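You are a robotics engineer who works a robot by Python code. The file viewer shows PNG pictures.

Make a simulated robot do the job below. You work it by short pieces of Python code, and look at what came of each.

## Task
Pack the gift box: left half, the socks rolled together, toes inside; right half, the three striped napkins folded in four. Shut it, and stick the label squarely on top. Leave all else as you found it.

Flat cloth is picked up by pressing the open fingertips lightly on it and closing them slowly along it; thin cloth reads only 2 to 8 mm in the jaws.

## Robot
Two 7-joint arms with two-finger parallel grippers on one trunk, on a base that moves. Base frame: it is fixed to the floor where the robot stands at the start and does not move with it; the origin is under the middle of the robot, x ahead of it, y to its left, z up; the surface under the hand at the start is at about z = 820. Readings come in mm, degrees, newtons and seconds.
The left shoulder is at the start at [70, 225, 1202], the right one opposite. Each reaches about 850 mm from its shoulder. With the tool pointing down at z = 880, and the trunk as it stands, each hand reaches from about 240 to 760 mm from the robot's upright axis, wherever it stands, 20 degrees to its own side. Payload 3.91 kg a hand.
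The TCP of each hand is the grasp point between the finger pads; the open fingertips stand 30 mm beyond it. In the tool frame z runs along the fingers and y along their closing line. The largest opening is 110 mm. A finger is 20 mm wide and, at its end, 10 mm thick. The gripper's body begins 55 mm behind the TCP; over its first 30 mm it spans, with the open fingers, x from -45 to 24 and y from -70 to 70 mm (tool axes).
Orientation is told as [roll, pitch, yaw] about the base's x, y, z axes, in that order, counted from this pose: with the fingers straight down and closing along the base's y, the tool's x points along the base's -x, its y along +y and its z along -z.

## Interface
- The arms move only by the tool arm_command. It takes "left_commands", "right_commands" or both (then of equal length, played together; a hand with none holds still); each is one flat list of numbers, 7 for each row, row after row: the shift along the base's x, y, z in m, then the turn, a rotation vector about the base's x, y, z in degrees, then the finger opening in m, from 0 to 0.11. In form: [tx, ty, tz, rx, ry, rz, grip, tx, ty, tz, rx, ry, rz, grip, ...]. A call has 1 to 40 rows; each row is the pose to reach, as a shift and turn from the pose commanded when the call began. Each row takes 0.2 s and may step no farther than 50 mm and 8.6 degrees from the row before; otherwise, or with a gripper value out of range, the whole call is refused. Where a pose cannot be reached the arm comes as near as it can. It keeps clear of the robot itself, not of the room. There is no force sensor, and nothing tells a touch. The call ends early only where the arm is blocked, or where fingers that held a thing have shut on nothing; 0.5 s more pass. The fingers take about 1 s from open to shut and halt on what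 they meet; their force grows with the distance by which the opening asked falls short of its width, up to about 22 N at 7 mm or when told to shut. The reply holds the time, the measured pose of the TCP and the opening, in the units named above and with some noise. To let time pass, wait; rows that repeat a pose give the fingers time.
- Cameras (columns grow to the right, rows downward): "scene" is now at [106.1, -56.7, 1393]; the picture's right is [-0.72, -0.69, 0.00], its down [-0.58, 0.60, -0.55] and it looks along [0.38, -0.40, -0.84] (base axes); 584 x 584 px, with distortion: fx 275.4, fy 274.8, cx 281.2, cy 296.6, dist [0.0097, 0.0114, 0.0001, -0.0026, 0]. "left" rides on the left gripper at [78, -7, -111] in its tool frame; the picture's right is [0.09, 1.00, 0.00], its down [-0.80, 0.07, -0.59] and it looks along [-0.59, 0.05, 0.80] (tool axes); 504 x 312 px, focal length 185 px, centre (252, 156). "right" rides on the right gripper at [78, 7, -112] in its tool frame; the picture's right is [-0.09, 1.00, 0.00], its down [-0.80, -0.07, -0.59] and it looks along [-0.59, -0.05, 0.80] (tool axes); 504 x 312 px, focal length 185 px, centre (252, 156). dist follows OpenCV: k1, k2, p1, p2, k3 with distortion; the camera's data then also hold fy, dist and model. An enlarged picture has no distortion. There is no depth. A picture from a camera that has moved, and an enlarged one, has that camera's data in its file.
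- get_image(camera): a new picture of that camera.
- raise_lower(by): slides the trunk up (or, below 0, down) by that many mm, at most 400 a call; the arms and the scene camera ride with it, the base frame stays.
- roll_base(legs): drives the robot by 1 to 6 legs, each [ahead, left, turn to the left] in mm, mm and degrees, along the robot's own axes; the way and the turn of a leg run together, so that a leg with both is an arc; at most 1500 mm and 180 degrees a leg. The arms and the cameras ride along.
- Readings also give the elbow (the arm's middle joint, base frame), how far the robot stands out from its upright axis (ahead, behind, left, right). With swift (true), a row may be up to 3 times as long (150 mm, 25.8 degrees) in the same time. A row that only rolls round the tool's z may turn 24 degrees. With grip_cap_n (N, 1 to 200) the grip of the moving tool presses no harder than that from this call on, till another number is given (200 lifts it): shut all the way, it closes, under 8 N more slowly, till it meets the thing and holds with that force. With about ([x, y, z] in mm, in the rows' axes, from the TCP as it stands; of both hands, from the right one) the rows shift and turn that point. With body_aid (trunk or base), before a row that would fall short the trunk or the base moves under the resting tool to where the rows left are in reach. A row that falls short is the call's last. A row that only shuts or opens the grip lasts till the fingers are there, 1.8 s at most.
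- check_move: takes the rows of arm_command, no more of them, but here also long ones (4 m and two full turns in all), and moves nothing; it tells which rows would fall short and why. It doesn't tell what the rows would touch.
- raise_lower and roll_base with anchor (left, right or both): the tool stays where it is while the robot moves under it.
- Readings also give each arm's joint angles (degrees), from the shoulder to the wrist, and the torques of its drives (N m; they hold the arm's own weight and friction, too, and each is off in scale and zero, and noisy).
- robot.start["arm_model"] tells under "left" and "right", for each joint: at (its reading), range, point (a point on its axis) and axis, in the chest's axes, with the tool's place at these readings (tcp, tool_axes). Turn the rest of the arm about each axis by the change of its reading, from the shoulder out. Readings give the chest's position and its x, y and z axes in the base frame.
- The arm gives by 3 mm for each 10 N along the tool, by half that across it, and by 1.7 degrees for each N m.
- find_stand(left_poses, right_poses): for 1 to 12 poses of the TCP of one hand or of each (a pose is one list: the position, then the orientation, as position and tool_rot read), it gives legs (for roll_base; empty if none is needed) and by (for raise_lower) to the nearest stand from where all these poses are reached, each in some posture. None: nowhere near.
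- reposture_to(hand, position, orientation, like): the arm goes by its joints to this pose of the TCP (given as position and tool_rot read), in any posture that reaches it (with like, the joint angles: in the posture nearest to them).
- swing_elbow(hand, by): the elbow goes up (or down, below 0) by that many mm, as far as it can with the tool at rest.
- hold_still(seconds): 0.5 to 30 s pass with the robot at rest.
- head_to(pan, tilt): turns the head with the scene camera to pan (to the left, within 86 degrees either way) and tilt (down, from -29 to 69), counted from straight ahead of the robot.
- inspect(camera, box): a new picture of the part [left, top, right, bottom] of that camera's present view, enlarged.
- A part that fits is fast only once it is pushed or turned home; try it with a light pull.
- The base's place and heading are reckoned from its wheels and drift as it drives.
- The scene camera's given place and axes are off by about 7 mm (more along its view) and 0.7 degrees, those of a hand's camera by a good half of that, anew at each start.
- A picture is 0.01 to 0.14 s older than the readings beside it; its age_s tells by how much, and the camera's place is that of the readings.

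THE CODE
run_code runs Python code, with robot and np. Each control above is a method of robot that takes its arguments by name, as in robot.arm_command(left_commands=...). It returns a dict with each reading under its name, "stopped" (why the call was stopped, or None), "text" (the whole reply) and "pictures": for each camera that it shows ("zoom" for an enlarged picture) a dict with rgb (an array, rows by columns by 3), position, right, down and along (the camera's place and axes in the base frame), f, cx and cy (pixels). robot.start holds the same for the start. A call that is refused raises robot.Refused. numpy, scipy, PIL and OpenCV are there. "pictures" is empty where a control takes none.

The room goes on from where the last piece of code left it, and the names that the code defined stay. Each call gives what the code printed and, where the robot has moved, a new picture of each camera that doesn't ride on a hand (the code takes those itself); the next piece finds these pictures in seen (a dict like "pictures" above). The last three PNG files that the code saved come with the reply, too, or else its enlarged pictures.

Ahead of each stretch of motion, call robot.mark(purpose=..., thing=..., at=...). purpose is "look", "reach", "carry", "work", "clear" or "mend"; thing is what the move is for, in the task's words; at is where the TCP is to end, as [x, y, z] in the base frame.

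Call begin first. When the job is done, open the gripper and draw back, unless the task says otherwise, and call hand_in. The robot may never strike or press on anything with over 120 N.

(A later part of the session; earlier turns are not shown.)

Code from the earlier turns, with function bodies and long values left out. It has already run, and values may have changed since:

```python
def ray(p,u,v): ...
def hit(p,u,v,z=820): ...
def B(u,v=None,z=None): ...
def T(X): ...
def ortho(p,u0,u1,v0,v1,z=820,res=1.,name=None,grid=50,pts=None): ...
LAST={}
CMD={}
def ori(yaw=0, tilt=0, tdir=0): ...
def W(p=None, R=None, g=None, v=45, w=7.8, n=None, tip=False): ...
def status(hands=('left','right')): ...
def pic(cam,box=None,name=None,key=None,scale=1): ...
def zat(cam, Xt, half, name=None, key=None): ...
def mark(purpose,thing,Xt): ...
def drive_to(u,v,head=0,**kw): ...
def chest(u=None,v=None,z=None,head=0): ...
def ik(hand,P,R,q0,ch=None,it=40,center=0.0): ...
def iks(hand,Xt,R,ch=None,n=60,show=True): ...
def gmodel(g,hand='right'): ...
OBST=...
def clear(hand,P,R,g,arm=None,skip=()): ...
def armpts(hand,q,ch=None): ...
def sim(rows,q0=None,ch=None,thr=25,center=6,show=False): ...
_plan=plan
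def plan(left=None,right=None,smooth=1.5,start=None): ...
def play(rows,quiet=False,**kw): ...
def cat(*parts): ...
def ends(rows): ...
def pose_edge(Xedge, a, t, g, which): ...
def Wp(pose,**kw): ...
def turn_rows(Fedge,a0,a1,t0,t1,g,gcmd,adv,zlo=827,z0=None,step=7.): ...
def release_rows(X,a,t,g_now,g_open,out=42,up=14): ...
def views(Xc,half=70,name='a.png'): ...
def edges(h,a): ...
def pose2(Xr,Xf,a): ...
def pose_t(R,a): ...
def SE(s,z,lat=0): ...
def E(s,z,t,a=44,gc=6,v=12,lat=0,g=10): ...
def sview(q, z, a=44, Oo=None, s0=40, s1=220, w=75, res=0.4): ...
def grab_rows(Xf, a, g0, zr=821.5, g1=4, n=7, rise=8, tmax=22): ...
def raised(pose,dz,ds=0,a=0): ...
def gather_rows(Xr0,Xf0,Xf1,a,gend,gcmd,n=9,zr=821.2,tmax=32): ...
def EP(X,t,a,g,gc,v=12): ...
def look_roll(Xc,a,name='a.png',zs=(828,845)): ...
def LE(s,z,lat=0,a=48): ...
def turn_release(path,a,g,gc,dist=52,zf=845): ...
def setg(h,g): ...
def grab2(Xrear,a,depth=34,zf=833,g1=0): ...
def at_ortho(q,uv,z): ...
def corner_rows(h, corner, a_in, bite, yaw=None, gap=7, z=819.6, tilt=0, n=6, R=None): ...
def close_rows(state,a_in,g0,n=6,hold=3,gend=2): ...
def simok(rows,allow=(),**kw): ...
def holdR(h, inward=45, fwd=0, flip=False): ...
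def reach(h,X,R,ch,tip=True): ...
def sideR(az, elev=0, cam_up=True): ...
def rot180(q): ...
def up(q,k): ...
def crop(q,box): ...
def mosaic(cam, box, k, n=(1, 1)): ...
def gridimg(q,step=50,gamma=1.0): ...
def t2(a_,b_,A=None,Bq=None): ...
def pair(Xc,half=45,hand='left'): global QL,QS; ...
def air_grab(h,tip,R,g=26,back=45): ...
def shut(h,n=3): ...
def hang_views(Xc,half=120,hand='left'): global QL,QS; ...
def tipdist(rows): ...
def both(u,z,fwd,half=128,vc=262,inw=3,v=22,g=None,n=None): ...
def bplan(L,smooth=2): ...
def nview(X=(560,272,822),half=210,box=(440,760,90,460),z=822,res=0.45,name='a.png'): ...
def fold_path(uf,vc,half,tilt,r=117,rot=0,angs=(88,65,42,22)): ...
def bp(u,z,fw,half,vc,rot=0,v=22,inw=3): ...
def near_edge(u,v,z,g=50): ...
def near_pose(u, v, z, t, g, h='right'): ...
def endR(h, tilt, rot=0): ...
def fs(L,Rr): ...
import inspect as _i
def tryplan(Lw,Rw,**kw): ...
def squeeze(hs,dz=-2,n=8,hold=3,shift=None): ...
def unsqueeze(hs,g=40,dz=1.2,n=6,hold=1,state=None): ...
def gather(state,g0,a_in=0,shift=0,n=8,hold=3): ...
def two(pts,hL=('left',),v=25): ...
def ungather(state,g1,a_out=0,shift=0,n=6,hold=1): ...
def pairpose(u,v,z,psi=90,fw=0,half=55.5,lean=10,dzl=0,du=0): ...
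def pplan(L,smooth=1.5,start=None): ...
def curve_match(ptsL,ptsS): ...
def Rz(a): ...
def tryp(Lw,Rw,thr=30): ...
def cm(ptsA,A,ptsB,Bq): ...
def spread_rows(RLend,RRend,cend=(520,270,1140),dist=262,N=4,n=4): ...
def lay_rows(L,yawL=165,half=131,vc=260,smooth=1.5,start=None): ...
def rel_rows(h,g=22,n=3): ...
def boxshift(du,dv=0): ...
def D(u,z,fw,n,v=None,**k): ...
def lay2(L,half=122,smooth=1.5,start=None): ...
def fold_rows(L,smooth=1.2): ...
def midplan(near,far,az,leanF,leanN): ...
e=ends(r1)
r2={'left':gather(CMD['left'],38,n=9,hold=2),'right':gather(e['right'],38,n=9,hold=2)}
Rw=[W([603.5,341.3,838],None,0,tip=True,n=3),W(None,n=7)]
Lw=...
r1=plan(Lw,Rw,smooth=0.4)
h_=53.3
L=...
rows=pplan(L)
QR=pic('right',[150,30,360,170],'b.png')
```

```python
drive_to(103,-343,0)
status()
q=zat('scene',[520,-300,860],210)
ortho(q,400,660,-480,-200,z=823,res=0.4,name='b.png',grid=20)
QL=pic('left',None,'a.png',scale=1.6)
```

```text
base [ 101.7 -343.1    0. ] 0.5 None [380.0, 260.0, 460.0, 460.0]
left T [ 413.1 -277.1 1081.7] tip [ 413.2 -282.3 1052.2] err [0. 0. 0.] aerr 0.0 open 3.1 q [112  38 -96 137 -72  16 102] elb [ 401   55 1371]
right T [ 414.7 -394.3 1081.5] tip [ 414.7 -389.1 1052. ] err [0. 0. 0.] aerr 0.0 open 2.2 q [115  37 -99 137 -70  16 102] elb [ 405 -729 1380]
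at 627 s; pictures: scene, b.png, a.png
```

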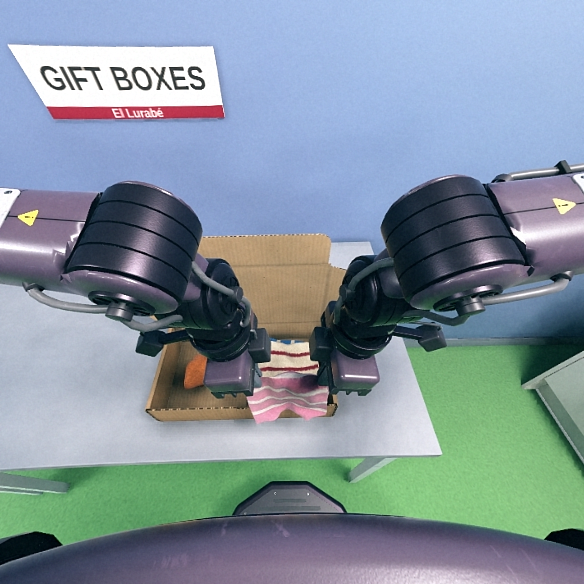

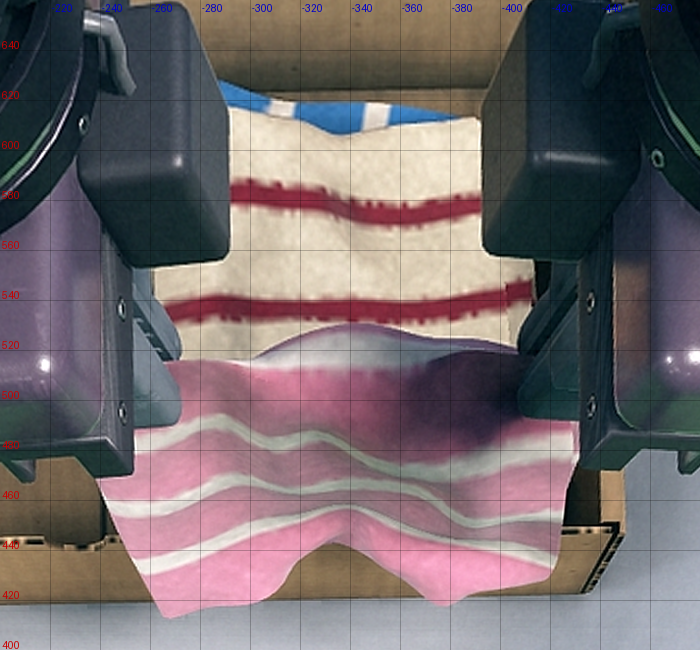

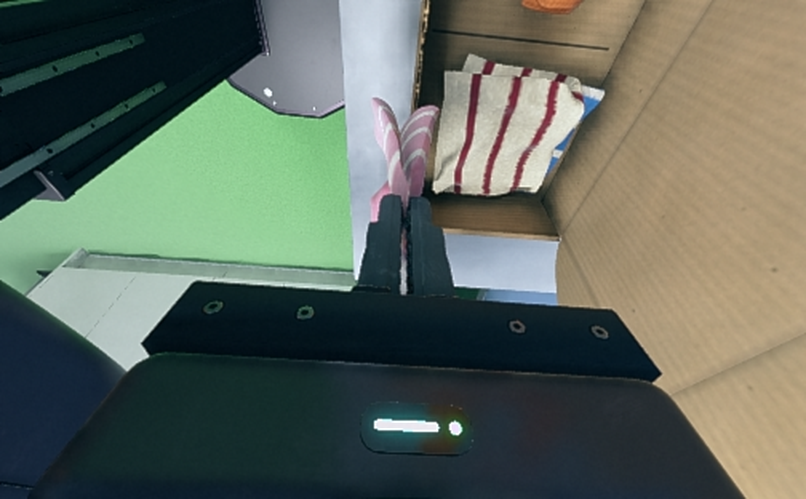

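```python
QL=pic('left'); QR=pic('right')
ortho(QL,400,660,-460,-200,z=823,res=0.4,name='a.png',grid=20)
ortho(QR,400,660,-460,-200,z=898,res=0.4,name='b.png',grid=20);
```

```text
at 627 s; pictures: a.png, b.png
```

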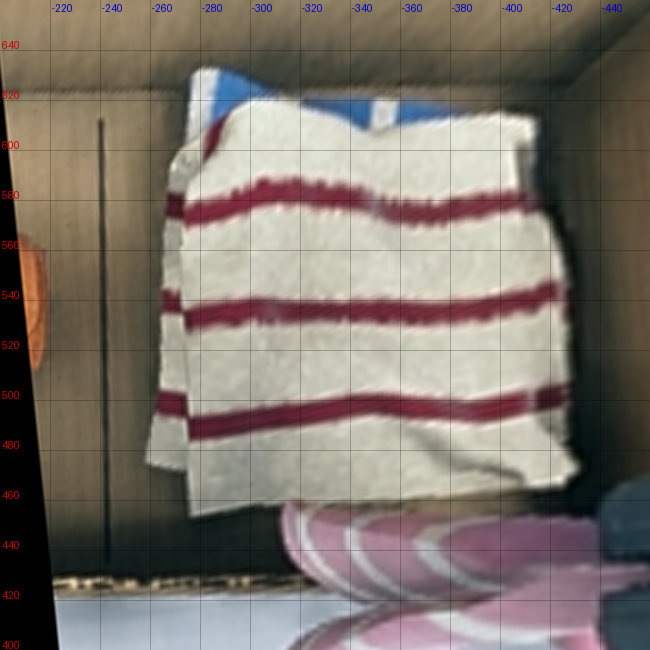

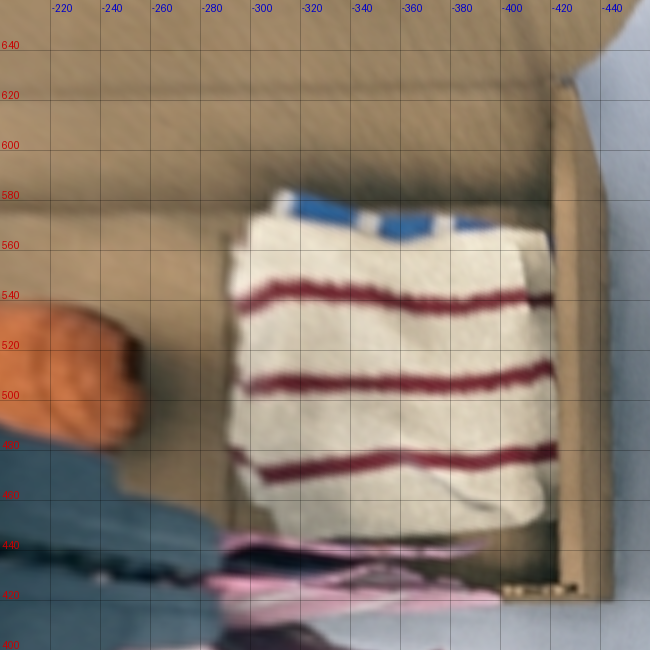

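```python
boxshift(-1,10); vc=-338; h_=53.3
L1=[D(384,1035,-3,2),D(376,990,-4,3)]
L2=[D(423,972,0,3),D(473,957,7,3),D(508,929,13,2),D(534,897,19,2),D(556,879,23,2),D(580,874,26,4)]
rows=pplan(L1+L2,smooth=1.2); simok(rows)
mark('carry','pink striped napkin',[567,vc,900])
play(rows)
QS=zat('scene',[520,-333,860],130,'c.png')
QL=pic('left',None,'a.png',scale=1.6); QR=pic('right',None,'b.png',scale=1.6);
```

```text
left rows 23 ikerr 0.0 qmin [  78   32 -113  110  -70  -37   61] qmax [115  37 -99 139 -52  16 105] 
   near {('body', 'lid'): (13, 22), ('body', 'flaps'): (12, 22)}
right rows 23 ikerr 0.0 qmin [  78   34 -113  111  -68  -37   61] qmax [ 116   38 -101  140  -52   16  106] 
   near {('finger', 'wallR'): (15, 22), ('body', 'wallR'): (17, 22), ('body', 'lid'): (13, 22), ('body', 'flaps'): (12, 22)}
t 632.8 rows 23
left T [ 566.7 -280.6  900.7] tip [ 579.6 -285.9  874.2] err [-0.4 -1.1  0.1] aerr 0.3 open 3.1 q [  91   31 -120  112  -44  -32   69] elb [ 436   26 1275]
right T [ 566.5 -398.2  901.4] tip [ 579.5 -393.   874.8] err [-0.5 -1.7  0.8] aerr 0.1 open 2.2 q [  94   30 -122  113  -44  -31   71] elb [ 443 -700 1284]
at 633 s; pictures: scene, c.png, a.png, b.png
```

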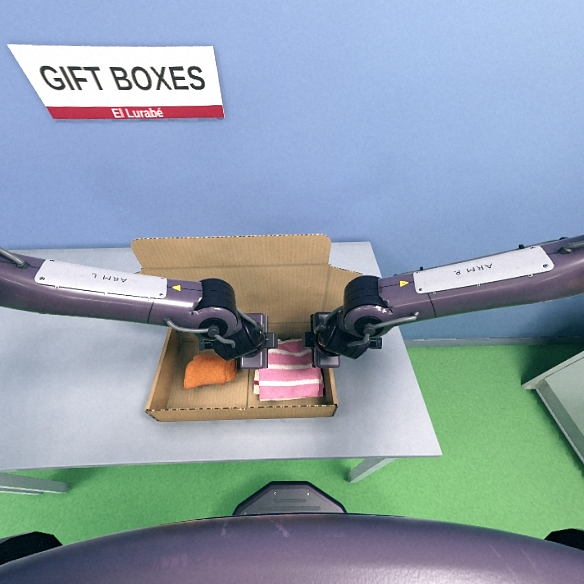

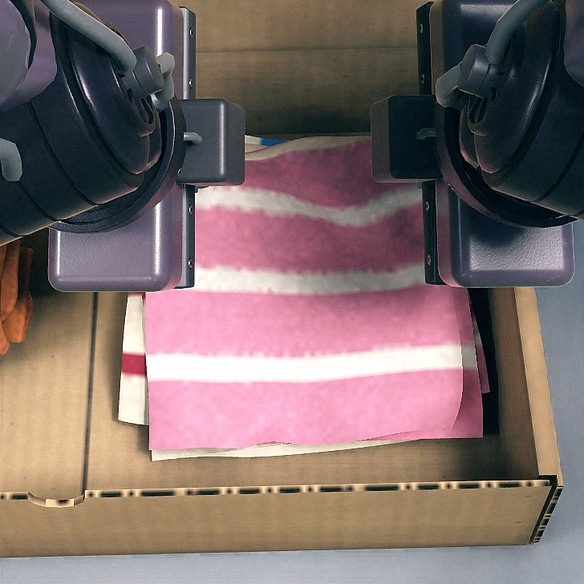

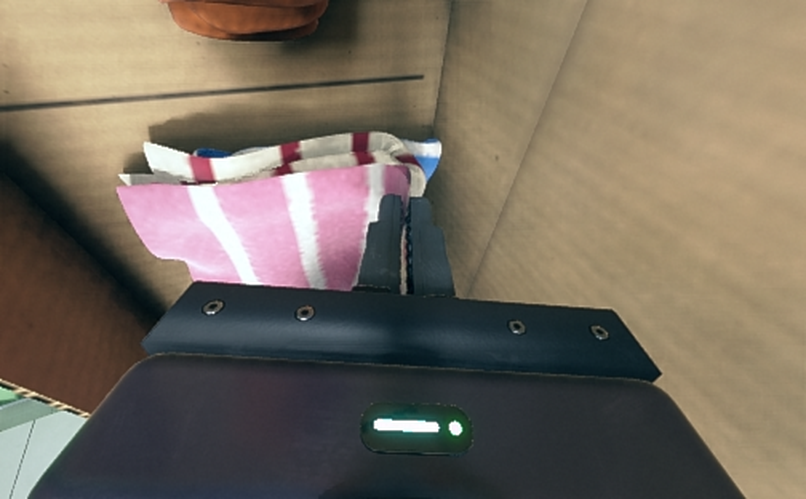

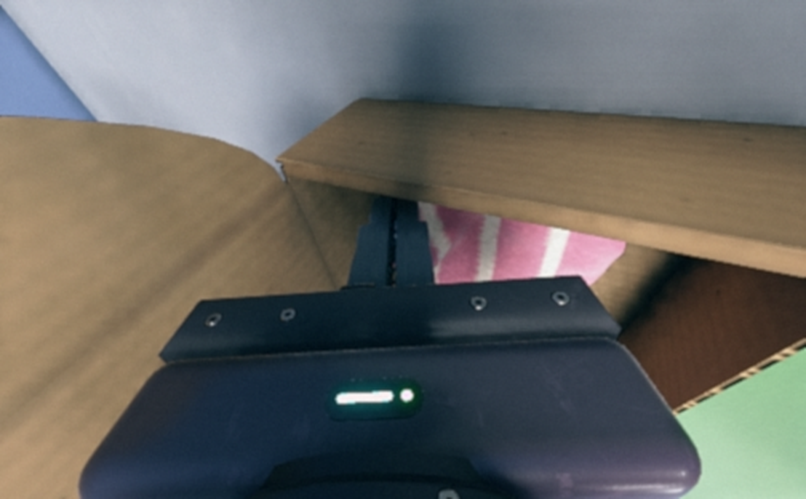

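```python
L=[D(581,875,26,1,g=10),D(583,877,27,3,g=22),D(583,878,27,1,g=22),D(587,912,31,3,g=22),D(545,965,24,3,g=24,half=75),D(450,1000,10,4,g=30,half=170,v=-320)]
rows=pplan(L,smooth=0.8); simok(rows)
mark('clear','pink striped napkin',[445,-320,1030])
play(rows,grip_cap_n=200)
QL=pic('left',None,'a.png',scale=2)
QS=zat('scene',[520,-335,860],130,'c.png'); QR=pic('right',None,'b.png',scale=2)
```

```text
left rows 16 ikerr 0.0 qmin [  80   32 -116  111  -75  -40   62] qmax [102  70 -97 141 -46  -3  76] 
   near {('finger', 'wallB'): (20, 6), ('finger', 'lid'): (16, 7), ('finger', 'flaps'): (15, 7), ('body', 'lid'): (12, 4), ('body', 'flaps'): (11, 4)}
right rows 16 ikerr 0.0 qmin [  81   32 -119  111  -73  -40   63] qmax [103  62 -98 142 -45  -4  79] 
   near {('finger', 'wallR'): (15, 5), ('finger', 'wallB'): (20, 6), ('finger', 'lid'): (16, 7), ('finger', 'flaps'): (15, 7), ('body', 'wallR'): (17, 0), ('body', 'lid'): (12, 1), ('body', 'flaps'): (11, 4)}
t 636.8 rows 16
left T [ 445.  -146.4 1028.7] tip [ 450.1 -151.5  999.6] err [ 0.1 -1.6 -0.4] aerr 0.2 open 30.4 q [ 114   69 -114  142  -70   -2   70] elb [ 285  159 1321]
right T [ 445.4 -496.2 1029.6] tip [ 450.5 -490.9 1000.5] err [ 0.5 -1.   0.5] aerr 0.3 open 30.1 q [ 115   60 -114  142  -67   -3   80] elb [ 327 -816 1340]
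at 637 s; pictures: scene, a.png, c.png, b.png
```

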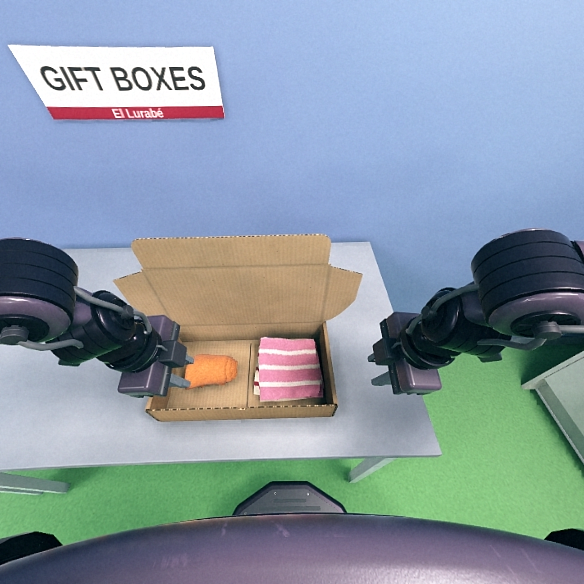

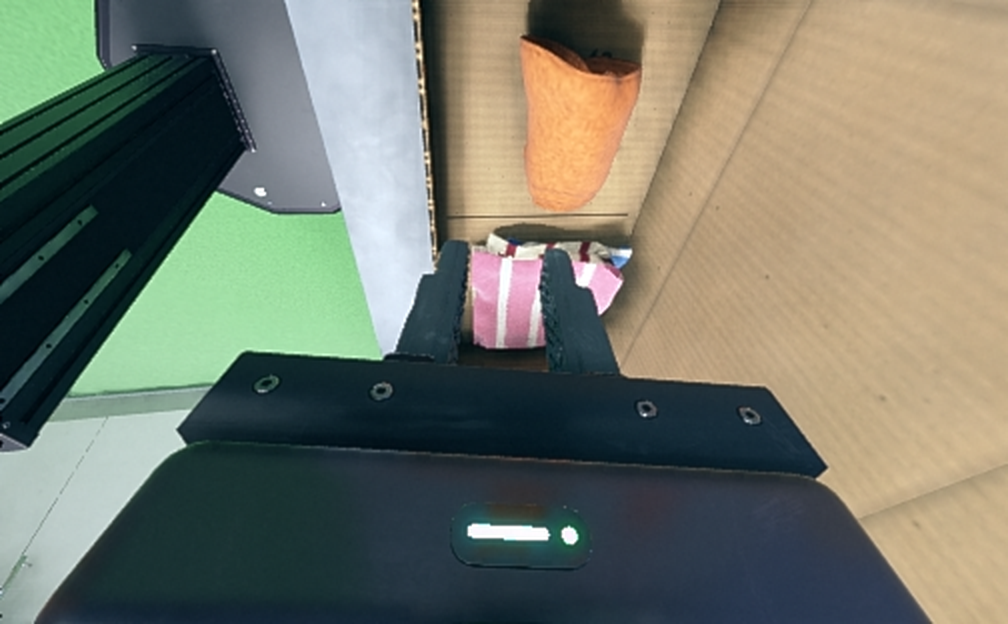

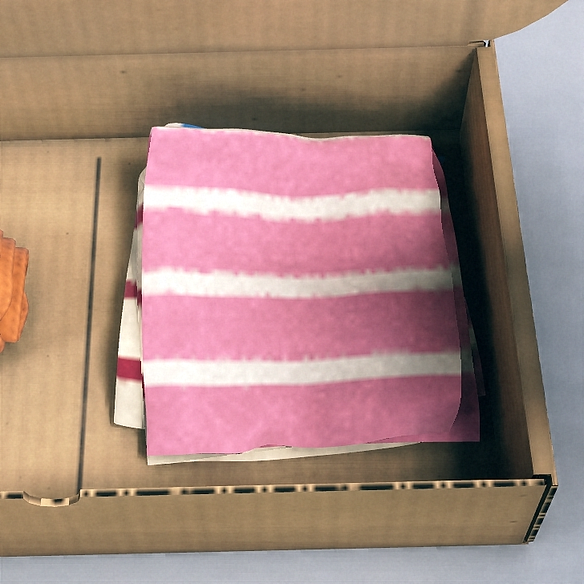

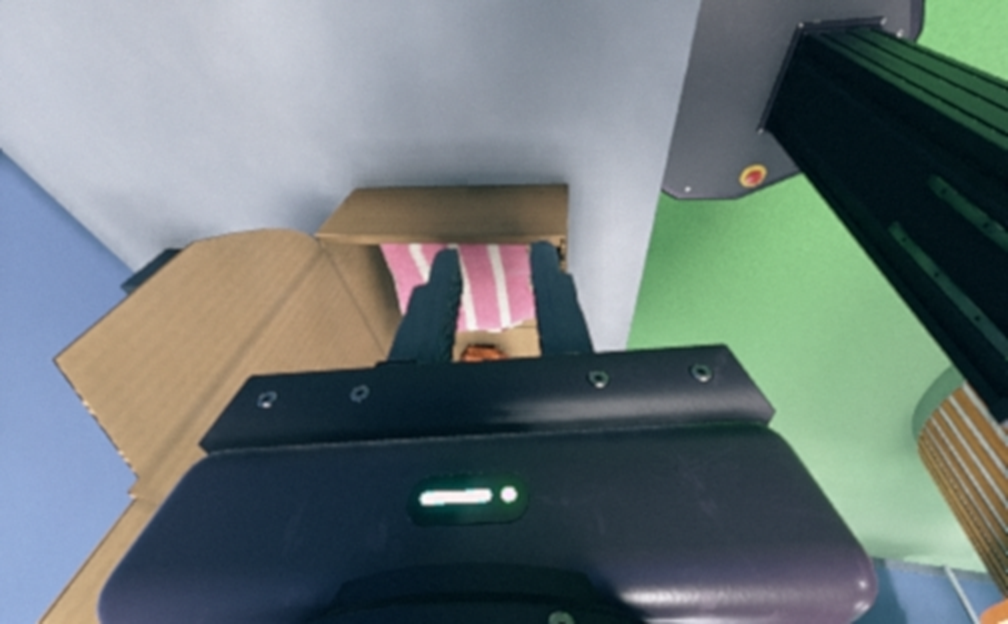

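```python
QS=zat('scene',[600,-240,990],330,'a.png')
zat('scene',[620,-440,1000],130,'b.png'); zat('scene',[620,-40,1000],130,'c.png');
```

```text
at 637 s; pictures: a.png, b.png, c.png
```

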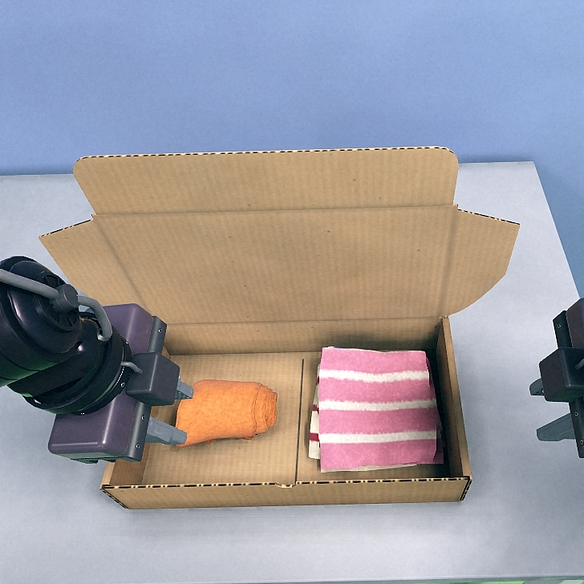

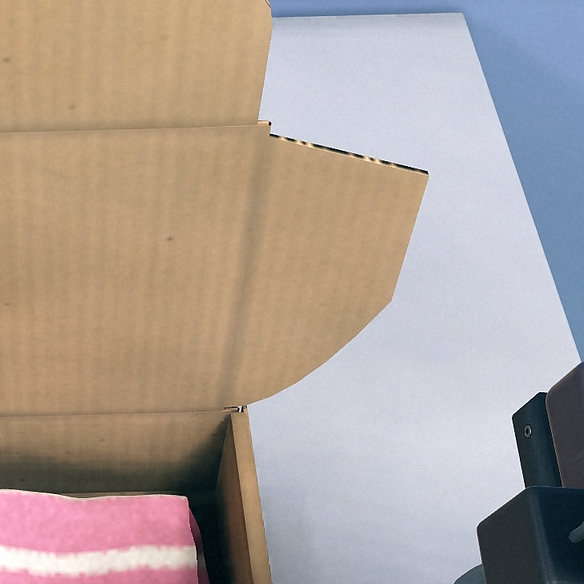

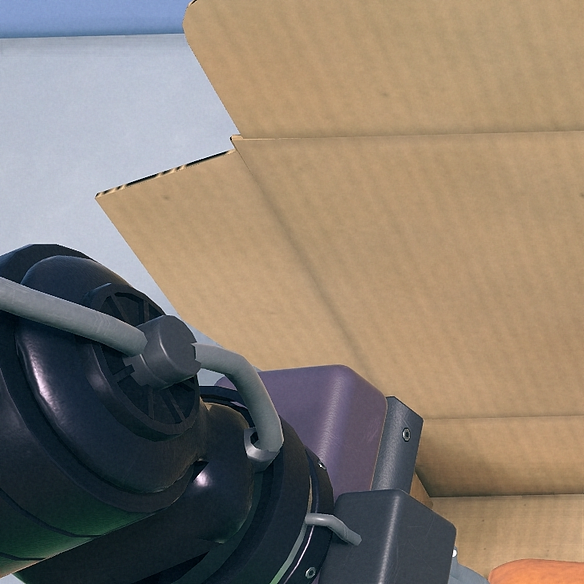

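```python
QSR=zat('scene',[620,-440,1000],130); QSL=zat('scene',[620,-40,1000],130); QR=pic('right')
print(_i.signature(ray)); r_=ray(QSR,428,175); print(r_)
print('R flap top-out',t2((27.5,180),(428,175),QR,QSR))
print('R flap low-out',t2((95,121.5),(391,301),QR,QSR))
print('R hinge',t2((158,118),(247,405),QR,QSR))
print('R top',t2((65.5,247),(270,123),QR,QSR))
def hitP(q,px,py,n,d):
    a=T(hit(q,px,py,800)); b=T(hit(q,px,py,1000)); n=np.array(n,float)
    t=(d-n@a)/(n@(b-a)); return a+t*(b-a)
for nm,q,p in [('Rtopout',QSR,(428,175)),('Rlowout',QSR,(391,301)),('Rcurve',QSR,(330,358)),('Rcurve2',QSR,(290,386)),('Rhinge',QSR,(247,403)),('Rtopin',QSR,(271,137)),('Rlidcorner',QSR,(270,123)),('Rfrontbase',QSR,(258,123)),('Rfront',QSR,(272,10)),('crease',QSR,(0,133)),('hinge',QSR,(0,417)),('Ltopout',QSL,(96,196)),('Ltopin',QSL,(235,151)),('Llidcorner',QSL,(230,137)),('Lfrontbase',QSL,(241,137)),('Lfront',QSL,(184,30)),('top',QS,(260,151)),('topL',QS,(85,158)),('topR',QS,(443,148))]:
    print(nm,np.round(hitP(q,*p,[1,0,0],624.5),1))
```

```text
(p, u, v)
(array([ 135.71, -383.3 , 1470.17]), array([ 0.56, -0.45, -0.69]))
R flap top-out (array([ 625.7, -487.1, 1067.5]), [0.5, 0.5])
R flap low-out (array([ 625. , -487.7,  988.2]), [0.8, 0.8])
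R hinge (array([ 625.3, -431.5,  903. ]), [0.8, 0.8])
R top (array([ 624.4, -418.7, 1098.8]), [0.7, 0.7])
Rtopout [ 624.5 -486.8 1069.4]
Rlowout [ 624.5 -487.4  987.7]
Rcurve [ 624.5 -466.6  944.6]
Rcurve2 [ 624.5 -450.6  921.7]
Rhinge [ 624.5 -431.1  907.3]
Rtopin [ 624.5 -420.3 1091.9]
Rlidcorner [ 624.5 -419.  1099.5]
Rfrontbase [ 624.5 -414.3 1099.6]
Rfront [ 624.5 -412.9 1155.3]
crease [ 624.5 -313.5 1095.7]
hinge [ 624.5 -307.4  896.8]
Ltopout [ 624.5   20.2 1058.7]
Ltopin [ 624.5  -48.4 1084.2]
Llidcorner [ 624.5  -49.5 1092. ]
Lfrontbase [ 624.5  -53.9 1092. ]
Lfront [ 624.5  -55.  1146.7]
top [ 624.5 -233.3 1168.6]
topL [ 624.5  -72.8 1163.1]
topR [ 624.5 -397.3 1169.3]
at 637 s; pictures: 1146_zoom.png, 1148_zoom.png
```

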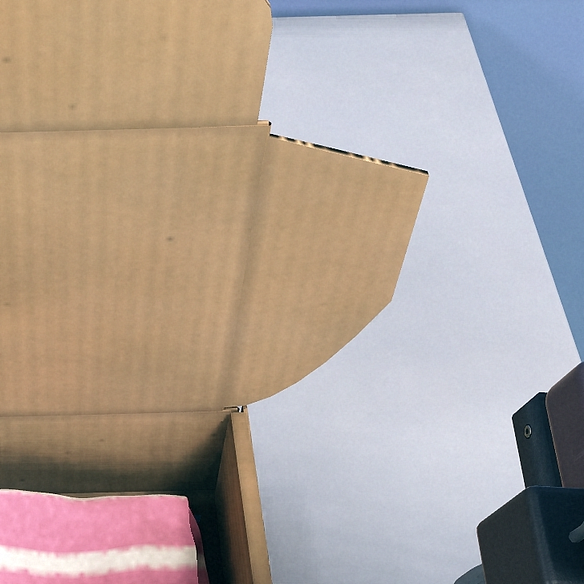

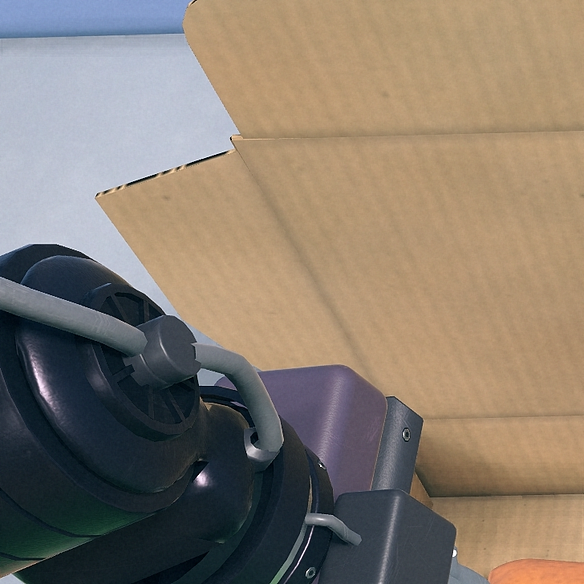

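```python
q=pic('scene',None,'s.png',scale=2)
print(status())
import inspect as _i
print(OBST)
```

```text
left T [ 445.  -146.4 1028.7] tip [ 450.1 -151.5  999.6] err [ 0.1 -1.6 -0.4] aerr 0.2 open 30.4 q [ 114   69 -114  142  -70   -2   70] elb [ 285  159 1321]
right T [ 445.4 -496.2 1029.6] tip [ 450.5 -490.9 1000.5] err [ 0.5 -1.   0.5] aerr 0.3 open 30.1 q [ 115   60 -114  142  -67   -3   80] elb [ 327 -816 1340]
None
{'table': ([342, -660, 700], [1022, 667, 818]), 'wallL': ([424, -62, 818], [629, -49, 898]), 'wallR': ([424, -436, 818], [629, -423, 898]), 'wallF': ([422, -436, 818], [428, -49, 898]), 'wallB': ([623, -436, 818], [630, -49, 898]), 'lid': ([621, -426, 898], [632, -59, 1175]), 'flaps': ([620, -496, 905], [632, 11, 1097]), 'disp': ([769, -375, 818], [929, -190, 960])}
at 637 s; pictures: s.png
```

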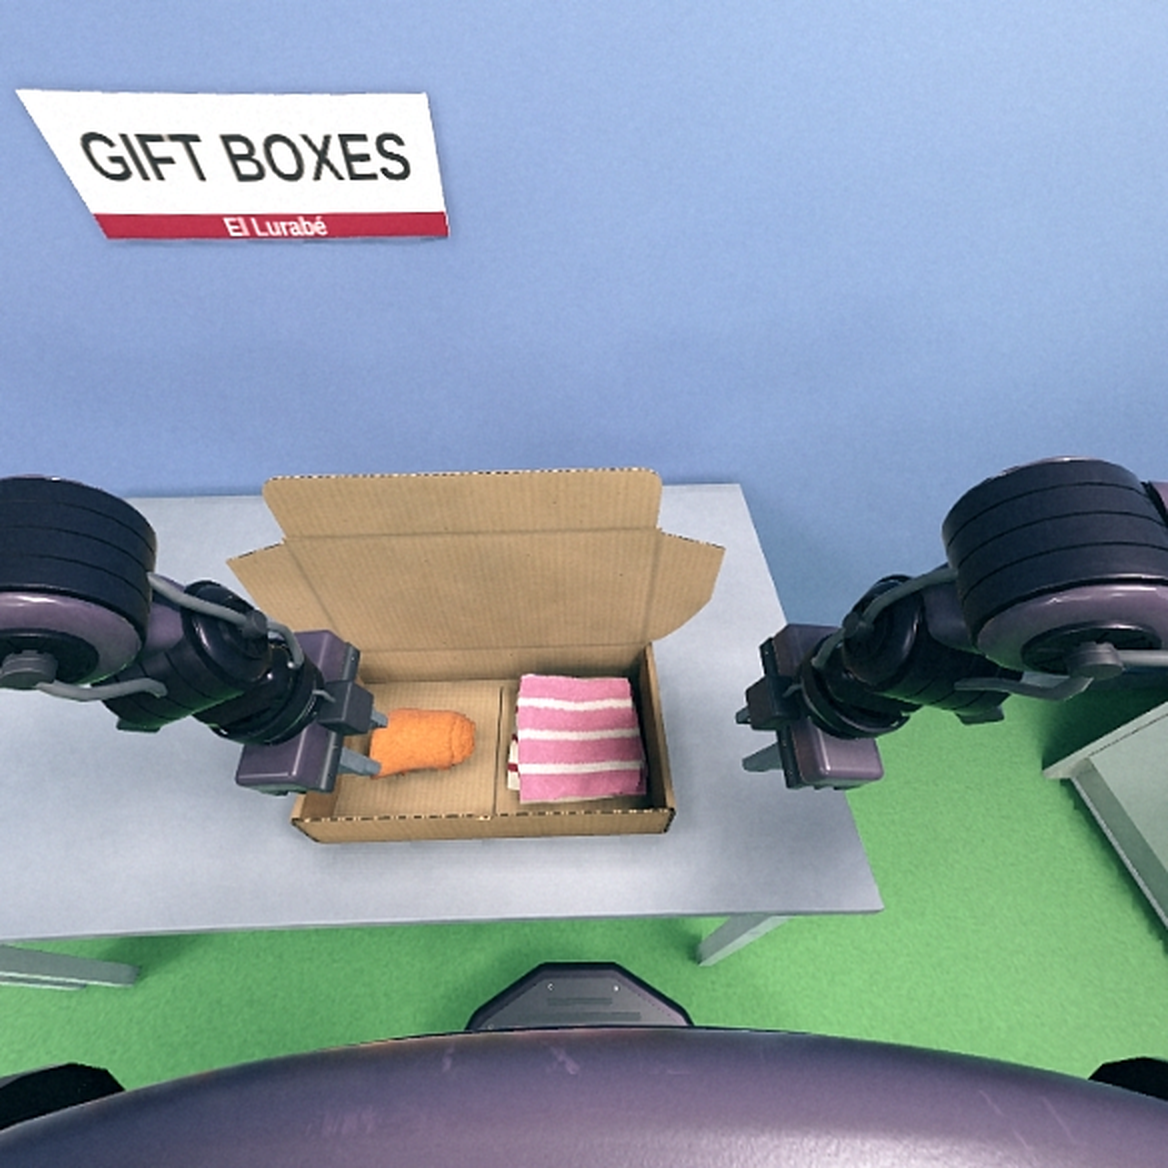

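```python
a=pic('scene',[100,220,380,440],'a.png')
b=pic('scene',[130,370,250,440],'b.png')
c=pic('scene',[240,370,360,440],'c.png')
```

```text
at 637 s; pictures: a.png, b.png, c.png
```

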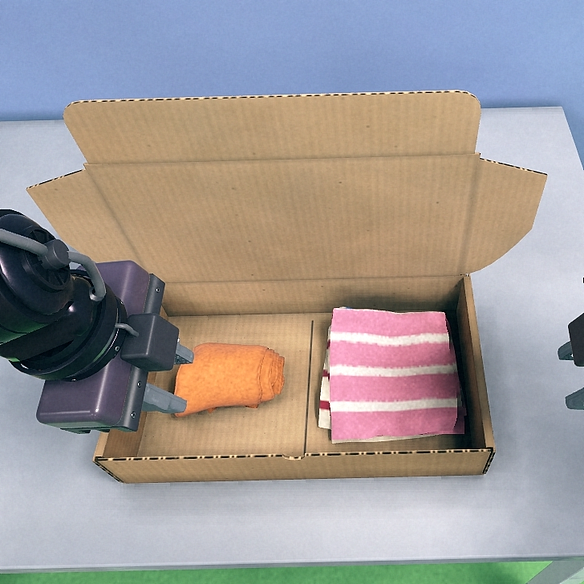

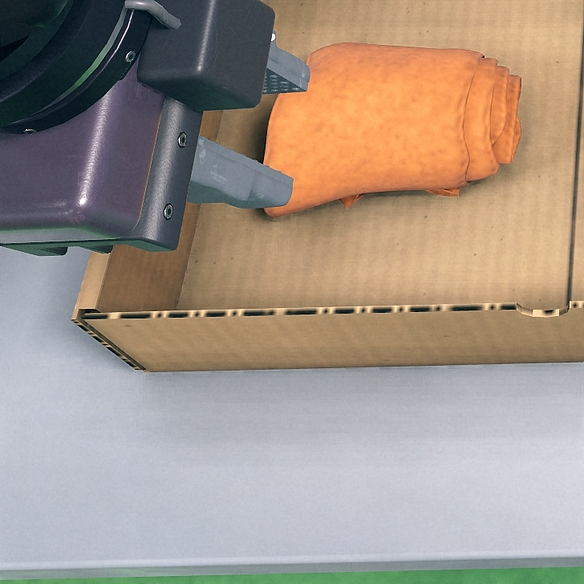

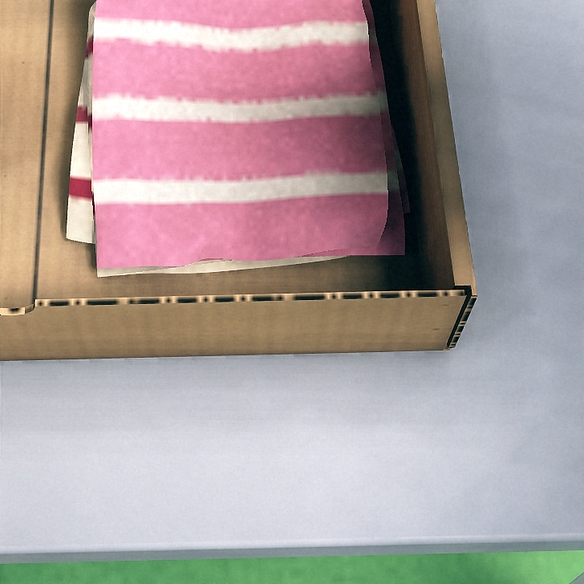

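```python
import types,dis
am=robot.start['arm_model']
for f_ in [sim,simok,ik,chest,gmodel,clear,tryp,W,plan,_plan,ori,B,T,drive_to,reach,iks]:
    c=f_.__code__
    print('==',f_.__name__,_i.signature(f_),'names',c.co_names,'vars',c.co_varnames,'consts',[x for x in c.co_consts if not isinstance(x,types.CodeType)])
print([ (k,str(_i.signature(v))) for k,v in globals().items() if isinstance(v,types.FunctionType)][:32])
print(chest()); print(chest(100,-236,1277))
print(gmodel(30).shape if hasattr(gmodel(30),'shape') else gmodel(30))
print(B((100,0,0))-B((0,0,0)))
print(ori(0),ori(90))
```

```text
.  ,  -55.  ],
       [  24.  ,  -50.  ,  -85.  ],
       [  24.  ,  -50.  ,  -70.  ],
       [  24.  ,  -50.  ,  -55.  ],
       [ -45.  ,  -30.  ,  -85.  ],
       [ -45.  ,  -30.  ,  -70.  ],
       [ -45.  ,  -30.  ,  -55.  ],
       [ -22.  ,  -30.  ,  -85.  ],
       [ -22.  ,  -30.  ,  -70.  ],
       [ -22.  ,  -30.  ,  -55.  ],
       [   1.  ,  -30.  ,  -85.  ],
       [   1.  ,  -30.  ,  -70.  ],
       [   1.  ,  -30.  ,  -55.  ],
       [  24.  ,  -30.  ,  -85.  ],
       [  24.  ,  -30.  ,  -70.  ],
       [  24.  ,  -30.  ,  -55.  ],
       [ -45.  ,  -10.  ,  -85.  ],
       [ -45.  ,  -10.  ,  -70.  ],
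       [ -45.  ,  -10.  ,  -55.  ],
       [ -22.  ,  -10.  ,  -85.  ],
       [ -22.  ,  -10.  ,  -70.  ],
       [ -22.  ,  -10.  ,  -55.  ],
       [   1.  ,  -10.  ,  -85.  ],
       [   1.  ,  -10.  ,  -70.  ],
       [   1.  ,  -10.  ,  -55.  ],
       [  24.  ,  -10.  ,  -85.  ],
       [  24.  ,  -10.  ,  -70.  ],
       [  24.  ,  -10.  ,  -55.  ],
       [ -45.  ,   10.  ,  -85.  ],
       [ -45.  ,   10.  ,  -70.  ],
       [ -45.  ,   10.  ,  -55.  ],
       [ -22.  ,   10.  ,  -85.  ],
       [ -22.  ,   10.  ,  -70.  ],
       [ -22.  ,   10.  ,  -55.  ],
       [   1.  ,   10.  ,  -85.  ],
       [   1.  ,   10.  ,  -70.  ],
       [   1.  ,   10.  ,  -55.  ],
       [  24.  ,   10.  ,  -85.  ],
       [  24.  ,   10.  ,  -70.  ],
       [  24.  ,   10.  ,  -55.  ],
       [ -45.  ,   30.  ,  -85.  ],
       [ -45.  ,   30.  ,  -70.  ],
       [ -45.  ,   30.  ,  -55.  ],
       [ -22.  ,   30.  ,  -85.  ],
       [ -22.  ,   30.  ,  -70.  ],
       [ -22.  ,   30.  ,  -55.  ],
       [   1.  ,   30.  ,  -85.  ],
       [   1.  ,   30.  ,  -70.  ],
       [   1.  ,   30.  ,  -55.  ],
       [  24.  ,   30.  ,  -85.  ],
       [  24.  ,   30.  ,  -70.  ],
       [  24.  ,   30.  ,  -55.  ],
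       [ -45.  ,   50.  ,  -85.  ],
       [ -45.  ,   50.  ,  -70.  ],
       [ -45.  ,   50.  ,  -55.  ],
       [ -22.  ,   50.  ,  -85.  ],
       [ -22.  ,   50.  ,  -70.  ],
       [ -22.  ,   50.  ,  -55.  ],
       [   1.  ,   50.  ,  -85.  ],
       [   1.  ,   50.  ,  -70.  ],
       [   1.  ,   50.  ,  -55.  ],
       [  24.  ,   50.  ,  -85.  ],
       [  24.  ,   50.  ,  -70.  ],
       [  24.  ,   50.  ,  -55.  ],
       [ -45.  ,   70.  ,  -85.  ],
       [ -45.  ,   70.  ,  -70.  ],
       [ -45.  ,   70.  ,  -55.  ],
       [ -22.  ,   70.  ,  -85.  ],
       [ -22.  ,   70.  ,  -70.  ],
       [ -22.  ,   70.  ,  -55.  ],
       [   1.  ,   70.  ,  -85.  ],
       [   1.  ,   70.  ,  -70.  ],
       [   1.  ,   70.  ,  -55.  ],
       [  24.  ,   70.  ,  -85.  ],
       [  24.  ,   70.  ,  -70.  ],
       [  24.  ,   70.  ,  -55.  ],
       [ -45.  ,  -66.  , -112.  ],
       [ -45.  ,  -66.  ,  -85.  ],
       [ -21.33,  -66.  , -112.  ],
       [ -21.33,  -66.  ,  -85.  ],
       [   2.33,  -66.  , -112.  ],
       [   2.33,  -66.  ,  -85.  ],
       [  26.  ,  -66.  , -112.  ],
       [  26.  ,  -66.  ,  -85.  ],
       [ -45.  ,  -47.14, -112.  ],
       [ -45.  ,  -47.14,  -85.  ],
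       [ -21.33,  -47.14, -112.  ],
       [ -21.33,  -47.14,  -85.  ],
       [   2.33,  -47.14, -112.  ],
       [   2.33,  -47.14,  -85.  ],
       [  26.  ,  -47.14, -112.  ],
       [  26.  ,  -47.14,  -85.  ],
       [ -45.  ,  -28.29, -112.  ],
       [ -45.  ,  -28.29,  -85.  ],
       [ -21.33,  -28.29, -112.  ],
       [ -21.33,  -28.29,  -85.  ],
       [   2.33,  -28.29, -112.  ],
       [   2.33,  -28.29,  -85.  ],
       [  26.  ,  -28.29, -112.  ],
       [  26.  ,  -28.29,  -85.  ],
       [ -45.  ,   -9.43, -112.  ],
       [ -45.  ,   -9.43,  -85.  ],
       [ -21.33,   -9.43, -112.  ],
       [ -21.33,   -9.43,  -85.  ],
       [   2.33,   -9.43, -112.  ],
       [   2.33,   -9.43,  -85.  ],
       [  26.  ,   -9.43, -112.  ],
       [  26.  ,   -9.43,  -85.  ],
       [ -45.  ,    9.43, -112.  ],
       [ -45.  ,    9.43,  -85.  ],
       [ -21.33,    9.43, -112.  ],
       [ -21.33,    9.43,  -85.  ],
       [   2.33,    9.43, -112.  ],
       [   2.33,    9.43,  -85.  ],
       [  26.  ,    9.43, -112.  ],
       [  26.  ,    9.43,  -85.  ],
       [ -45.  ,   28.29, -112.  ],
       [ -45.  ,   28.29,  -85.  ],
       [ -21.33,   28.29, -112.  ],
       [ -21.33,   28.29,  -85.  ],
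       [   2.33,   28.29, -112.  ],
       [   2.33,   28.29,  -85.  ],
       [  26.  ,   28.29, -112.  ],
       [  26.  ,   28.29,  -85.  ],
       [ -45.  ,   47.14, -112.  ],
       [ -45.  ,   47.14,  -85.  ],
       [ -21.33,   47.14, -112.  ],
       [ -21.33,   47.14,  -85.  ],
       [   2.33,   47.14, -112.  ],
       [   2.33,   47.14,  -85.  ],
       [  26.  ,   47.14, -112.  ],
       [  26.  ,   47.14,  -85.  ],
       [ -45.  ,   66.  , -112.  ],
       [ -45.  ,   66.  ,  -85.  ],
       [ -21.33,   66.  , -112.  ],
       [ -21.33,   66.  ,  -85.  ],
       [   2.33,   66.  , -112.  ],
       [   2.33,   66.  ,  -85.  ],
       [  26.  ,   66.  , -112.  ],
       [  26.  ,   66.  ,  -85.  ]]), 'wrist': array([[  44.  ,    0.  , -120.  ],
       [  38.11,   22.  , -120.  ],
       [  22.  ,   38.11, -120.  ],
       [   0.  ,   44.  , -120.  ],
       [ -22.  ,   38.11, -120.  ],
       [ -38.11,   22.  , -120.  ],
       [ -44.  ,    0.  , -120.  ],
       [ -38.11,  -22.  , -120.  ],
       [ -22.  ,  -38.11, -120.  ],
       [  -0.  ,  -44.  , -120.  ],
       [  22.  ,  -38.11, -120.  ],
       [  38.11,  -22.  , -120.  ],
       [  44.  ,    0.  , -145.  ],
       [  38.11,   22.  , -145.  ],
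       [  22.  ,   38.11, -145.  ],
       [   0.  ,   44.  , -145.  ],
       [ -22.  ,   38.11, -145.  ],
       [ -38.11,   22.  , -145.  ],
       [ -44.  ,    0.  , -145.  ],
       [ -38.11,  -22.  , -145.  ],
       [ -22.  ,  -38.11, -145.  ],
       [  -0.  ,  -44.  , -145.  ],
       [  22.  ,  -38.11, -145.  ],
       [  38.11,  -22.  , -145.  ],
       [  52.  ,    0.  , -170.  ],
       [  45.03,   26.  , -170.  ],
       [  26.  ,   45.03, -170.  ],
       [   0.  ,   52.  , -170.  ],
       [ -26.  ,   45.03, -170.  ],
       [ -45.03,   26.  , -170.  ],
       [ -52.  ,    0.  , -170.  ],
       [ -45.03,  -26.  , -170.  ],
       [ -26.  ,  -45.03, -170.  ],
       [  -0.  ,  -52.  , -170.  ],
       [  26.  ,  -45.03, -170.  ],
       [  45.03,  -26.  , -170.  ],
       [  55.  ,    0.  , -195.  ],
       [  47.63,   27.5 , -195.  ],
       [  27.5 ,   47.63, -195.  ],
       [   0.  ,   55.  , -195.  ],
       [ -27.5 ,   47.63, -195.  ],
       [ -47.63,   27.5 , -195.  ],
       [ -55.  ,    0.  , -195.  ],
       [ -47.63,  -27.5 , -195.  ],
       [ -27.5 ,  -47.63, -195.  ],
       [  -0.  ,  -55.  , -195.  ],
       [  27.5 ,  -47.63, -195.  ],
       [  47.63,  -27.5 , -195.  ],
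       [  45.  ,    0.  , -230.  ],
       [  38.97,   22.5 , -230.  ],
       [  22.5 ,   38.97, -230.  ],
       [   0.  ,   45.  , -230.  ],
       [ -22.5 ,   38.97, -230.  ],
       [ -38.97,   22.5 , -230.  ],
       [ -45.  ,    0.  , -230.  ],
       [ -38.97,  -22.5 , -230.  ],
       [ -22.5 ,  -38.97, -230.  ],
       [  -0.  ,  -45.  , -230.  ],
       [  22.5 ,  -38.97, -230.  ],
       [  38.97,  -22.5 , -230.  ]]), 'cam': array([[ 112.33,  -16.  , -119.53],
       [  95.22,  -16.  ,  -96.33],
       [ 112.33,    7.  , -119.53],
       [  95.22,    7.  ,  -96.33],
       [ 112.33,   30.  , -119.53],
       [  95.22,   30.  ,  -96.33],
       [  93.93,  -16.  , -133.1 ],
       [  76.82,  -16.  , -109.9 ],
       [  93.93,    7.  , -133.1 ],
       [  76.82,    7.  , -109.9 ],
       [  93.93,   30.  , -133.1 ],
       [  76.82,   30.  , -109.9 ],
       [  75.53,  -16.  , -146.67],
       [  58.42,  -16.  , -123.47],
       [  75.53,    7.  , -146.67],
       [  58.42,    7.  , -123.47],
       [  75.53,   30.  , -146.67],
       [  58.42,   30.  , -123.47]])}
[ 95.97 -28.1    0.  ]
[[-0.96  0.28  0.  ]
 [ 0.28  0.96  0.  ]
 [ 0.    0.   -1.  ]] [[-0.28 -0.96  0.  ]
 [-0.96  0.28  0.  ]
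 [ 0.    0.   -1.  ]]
at 637 s; pictures: none, as the robot has not moved
```

```python
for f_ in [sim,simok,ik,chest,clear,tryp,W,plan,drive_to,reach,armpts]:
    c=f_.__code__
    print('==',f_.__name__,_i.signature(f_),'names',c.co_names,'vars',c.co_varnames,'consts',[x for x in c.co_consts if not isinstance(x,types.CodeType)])
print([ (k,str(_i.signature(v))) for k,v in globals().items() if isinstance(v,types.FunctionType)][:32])
print(chest()); print(chest(100,-236,1277))
print(gmodel(30).keys())
q0=np.array(LAST['right_joint angles'])
print(ik('right',CMD['right'][0],CMD['right'][1],q0))
print(W((1,2,3),ori(0),30))
```

```text
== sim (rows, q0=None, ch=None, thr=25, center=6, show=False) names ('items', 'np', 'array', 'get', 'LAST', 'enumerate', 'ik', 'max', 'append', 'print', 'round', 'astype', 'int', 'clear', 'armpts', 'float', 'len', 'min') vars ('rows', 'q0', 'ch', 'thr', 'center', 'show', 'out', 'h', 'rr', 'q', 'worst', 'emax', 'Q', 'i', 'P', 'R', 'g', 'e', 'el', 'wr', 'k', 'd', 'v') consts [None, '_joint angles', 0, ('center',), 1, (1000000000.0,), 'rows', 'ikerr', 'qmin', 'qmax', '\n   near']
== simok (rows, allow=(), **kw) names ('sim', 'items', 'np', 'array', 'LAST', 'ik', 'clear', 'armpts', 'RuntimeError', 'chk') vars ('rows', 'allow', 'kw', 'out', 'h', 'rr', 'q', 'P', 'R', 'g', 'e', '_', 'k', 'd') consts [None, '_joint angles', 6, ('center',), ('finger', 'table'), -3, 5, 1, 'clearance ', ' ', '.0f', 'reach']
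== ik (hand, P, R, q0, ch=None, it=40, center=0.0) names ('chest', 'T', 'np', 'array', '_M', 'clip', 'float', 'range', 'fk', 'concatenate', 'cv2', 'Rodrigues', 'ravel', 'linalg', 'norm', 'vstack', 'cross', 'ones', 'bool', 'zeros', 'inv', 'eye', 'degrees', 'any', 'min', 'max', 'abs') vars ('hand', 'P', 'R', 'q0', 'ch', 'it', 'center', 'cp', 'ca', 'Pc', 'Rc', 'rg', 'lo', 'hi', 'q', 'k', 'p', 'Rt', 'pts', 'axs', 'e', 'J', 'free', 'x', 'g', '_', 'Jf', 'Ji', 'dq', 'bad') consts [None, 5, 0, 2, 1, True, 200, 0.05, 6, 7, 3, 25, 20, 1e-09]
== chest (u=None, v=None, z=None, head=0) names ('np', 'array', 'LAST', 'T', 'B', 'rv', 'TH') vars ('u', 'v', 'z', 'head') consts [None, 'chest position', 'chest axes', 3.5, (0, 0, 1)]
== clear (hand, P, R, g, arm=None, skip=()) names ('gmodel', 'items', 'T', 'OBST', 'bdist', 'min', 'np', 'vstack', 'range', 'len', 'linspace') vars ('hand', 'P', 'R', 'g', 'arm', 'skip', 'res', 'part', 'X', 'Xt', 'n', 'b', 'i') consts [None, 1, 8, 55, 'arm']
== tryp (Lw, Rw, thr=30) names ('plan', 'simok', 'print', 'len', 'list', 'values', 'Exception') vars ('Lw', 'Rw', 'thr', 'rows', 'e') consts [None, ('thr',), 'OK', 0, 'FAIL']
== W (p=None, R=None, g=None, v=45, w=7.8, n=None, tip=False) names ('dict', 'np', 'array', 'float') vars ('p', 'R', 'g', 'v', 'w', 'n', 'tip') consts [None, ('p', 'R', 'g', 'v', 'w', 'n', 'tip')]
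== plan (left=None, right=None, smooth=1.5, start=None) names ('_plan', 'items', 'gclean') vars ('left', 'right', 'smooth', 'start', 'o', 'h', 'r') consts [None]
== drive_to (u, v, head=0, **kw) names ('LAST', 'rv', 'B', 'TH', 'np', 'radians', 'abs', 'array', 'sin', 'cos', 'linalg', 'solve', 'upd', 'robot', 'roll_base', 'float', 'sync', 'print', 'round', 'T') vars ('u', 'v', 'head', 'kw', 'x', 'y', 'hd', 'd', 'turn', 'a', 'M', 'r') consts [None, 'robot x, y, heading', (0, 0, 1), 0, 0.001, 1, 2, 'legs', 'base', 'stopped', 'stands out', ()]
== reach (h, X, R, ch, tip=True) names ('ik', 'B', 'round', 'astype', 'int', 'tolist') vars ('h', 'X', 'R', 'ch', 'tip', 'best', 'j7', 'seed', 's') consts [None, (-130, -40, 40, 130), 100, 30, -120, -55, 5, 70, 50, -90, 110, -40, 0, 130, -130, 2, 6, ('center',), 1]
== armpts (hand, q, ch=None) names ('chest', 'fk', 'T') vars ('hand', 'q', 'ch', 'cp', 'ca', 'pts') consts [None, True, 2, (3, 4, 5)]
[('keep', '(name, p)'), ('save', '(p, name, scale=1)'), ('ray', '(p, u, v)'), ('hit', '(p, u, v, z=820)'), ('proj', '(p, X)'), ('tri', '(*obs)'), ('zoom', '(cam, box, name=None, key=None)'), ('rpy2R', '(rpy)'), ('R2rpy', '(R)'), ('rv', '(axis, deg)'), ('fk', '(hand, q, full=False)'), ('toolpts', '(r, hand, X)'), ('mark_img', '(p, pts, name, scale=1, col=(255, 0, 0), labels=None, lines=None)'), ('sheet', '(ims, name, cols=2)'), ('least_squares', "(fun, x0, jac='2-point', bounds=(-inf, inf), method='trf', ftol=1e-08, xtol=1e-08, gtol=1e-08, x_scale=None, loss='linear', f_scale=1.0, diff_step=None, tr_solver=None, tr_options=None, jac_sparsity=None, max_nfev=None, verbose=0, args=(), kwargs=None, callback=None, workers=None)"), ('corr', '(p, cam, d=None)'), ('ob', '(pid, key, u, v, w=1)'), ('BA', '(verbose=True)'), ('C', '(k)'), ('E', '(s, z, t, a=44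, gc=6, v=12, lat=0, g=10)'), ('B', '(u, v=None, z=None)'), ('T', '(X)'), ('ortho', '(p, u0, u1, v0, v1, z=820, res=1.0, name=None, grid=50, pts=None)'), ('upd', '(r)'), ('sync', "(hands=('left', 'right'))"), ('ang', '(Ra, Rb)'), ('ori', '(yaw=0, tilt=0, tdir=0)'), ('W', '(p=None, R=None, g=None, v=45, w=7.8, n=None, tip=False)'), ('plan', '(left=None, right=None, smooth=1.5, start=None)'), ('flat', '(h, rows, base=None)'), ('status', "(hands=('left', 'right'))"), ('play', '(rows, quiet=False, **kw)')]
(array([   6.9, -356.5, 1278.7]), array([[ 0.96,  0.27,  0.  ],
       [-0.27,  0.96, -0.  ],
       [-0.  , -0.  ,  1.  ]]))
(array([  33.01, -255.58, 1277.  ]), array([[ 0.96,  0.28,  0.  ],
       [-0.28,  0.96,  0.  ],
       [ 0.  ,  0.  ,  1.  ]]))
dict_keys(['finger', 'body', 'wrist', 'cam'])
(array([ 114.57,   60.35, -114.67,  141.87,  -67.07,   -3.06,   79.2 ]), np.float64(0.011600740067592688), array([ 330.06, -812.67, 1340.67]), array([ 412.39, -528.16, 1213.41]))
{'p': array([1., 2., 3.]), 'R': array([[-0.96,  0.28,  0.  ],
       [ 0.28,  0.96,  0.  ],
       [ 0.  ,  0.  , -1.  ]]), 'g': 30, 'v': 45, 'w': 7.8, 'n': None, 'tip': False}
at 637 s; pictures: none, as the robot has not moved
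```

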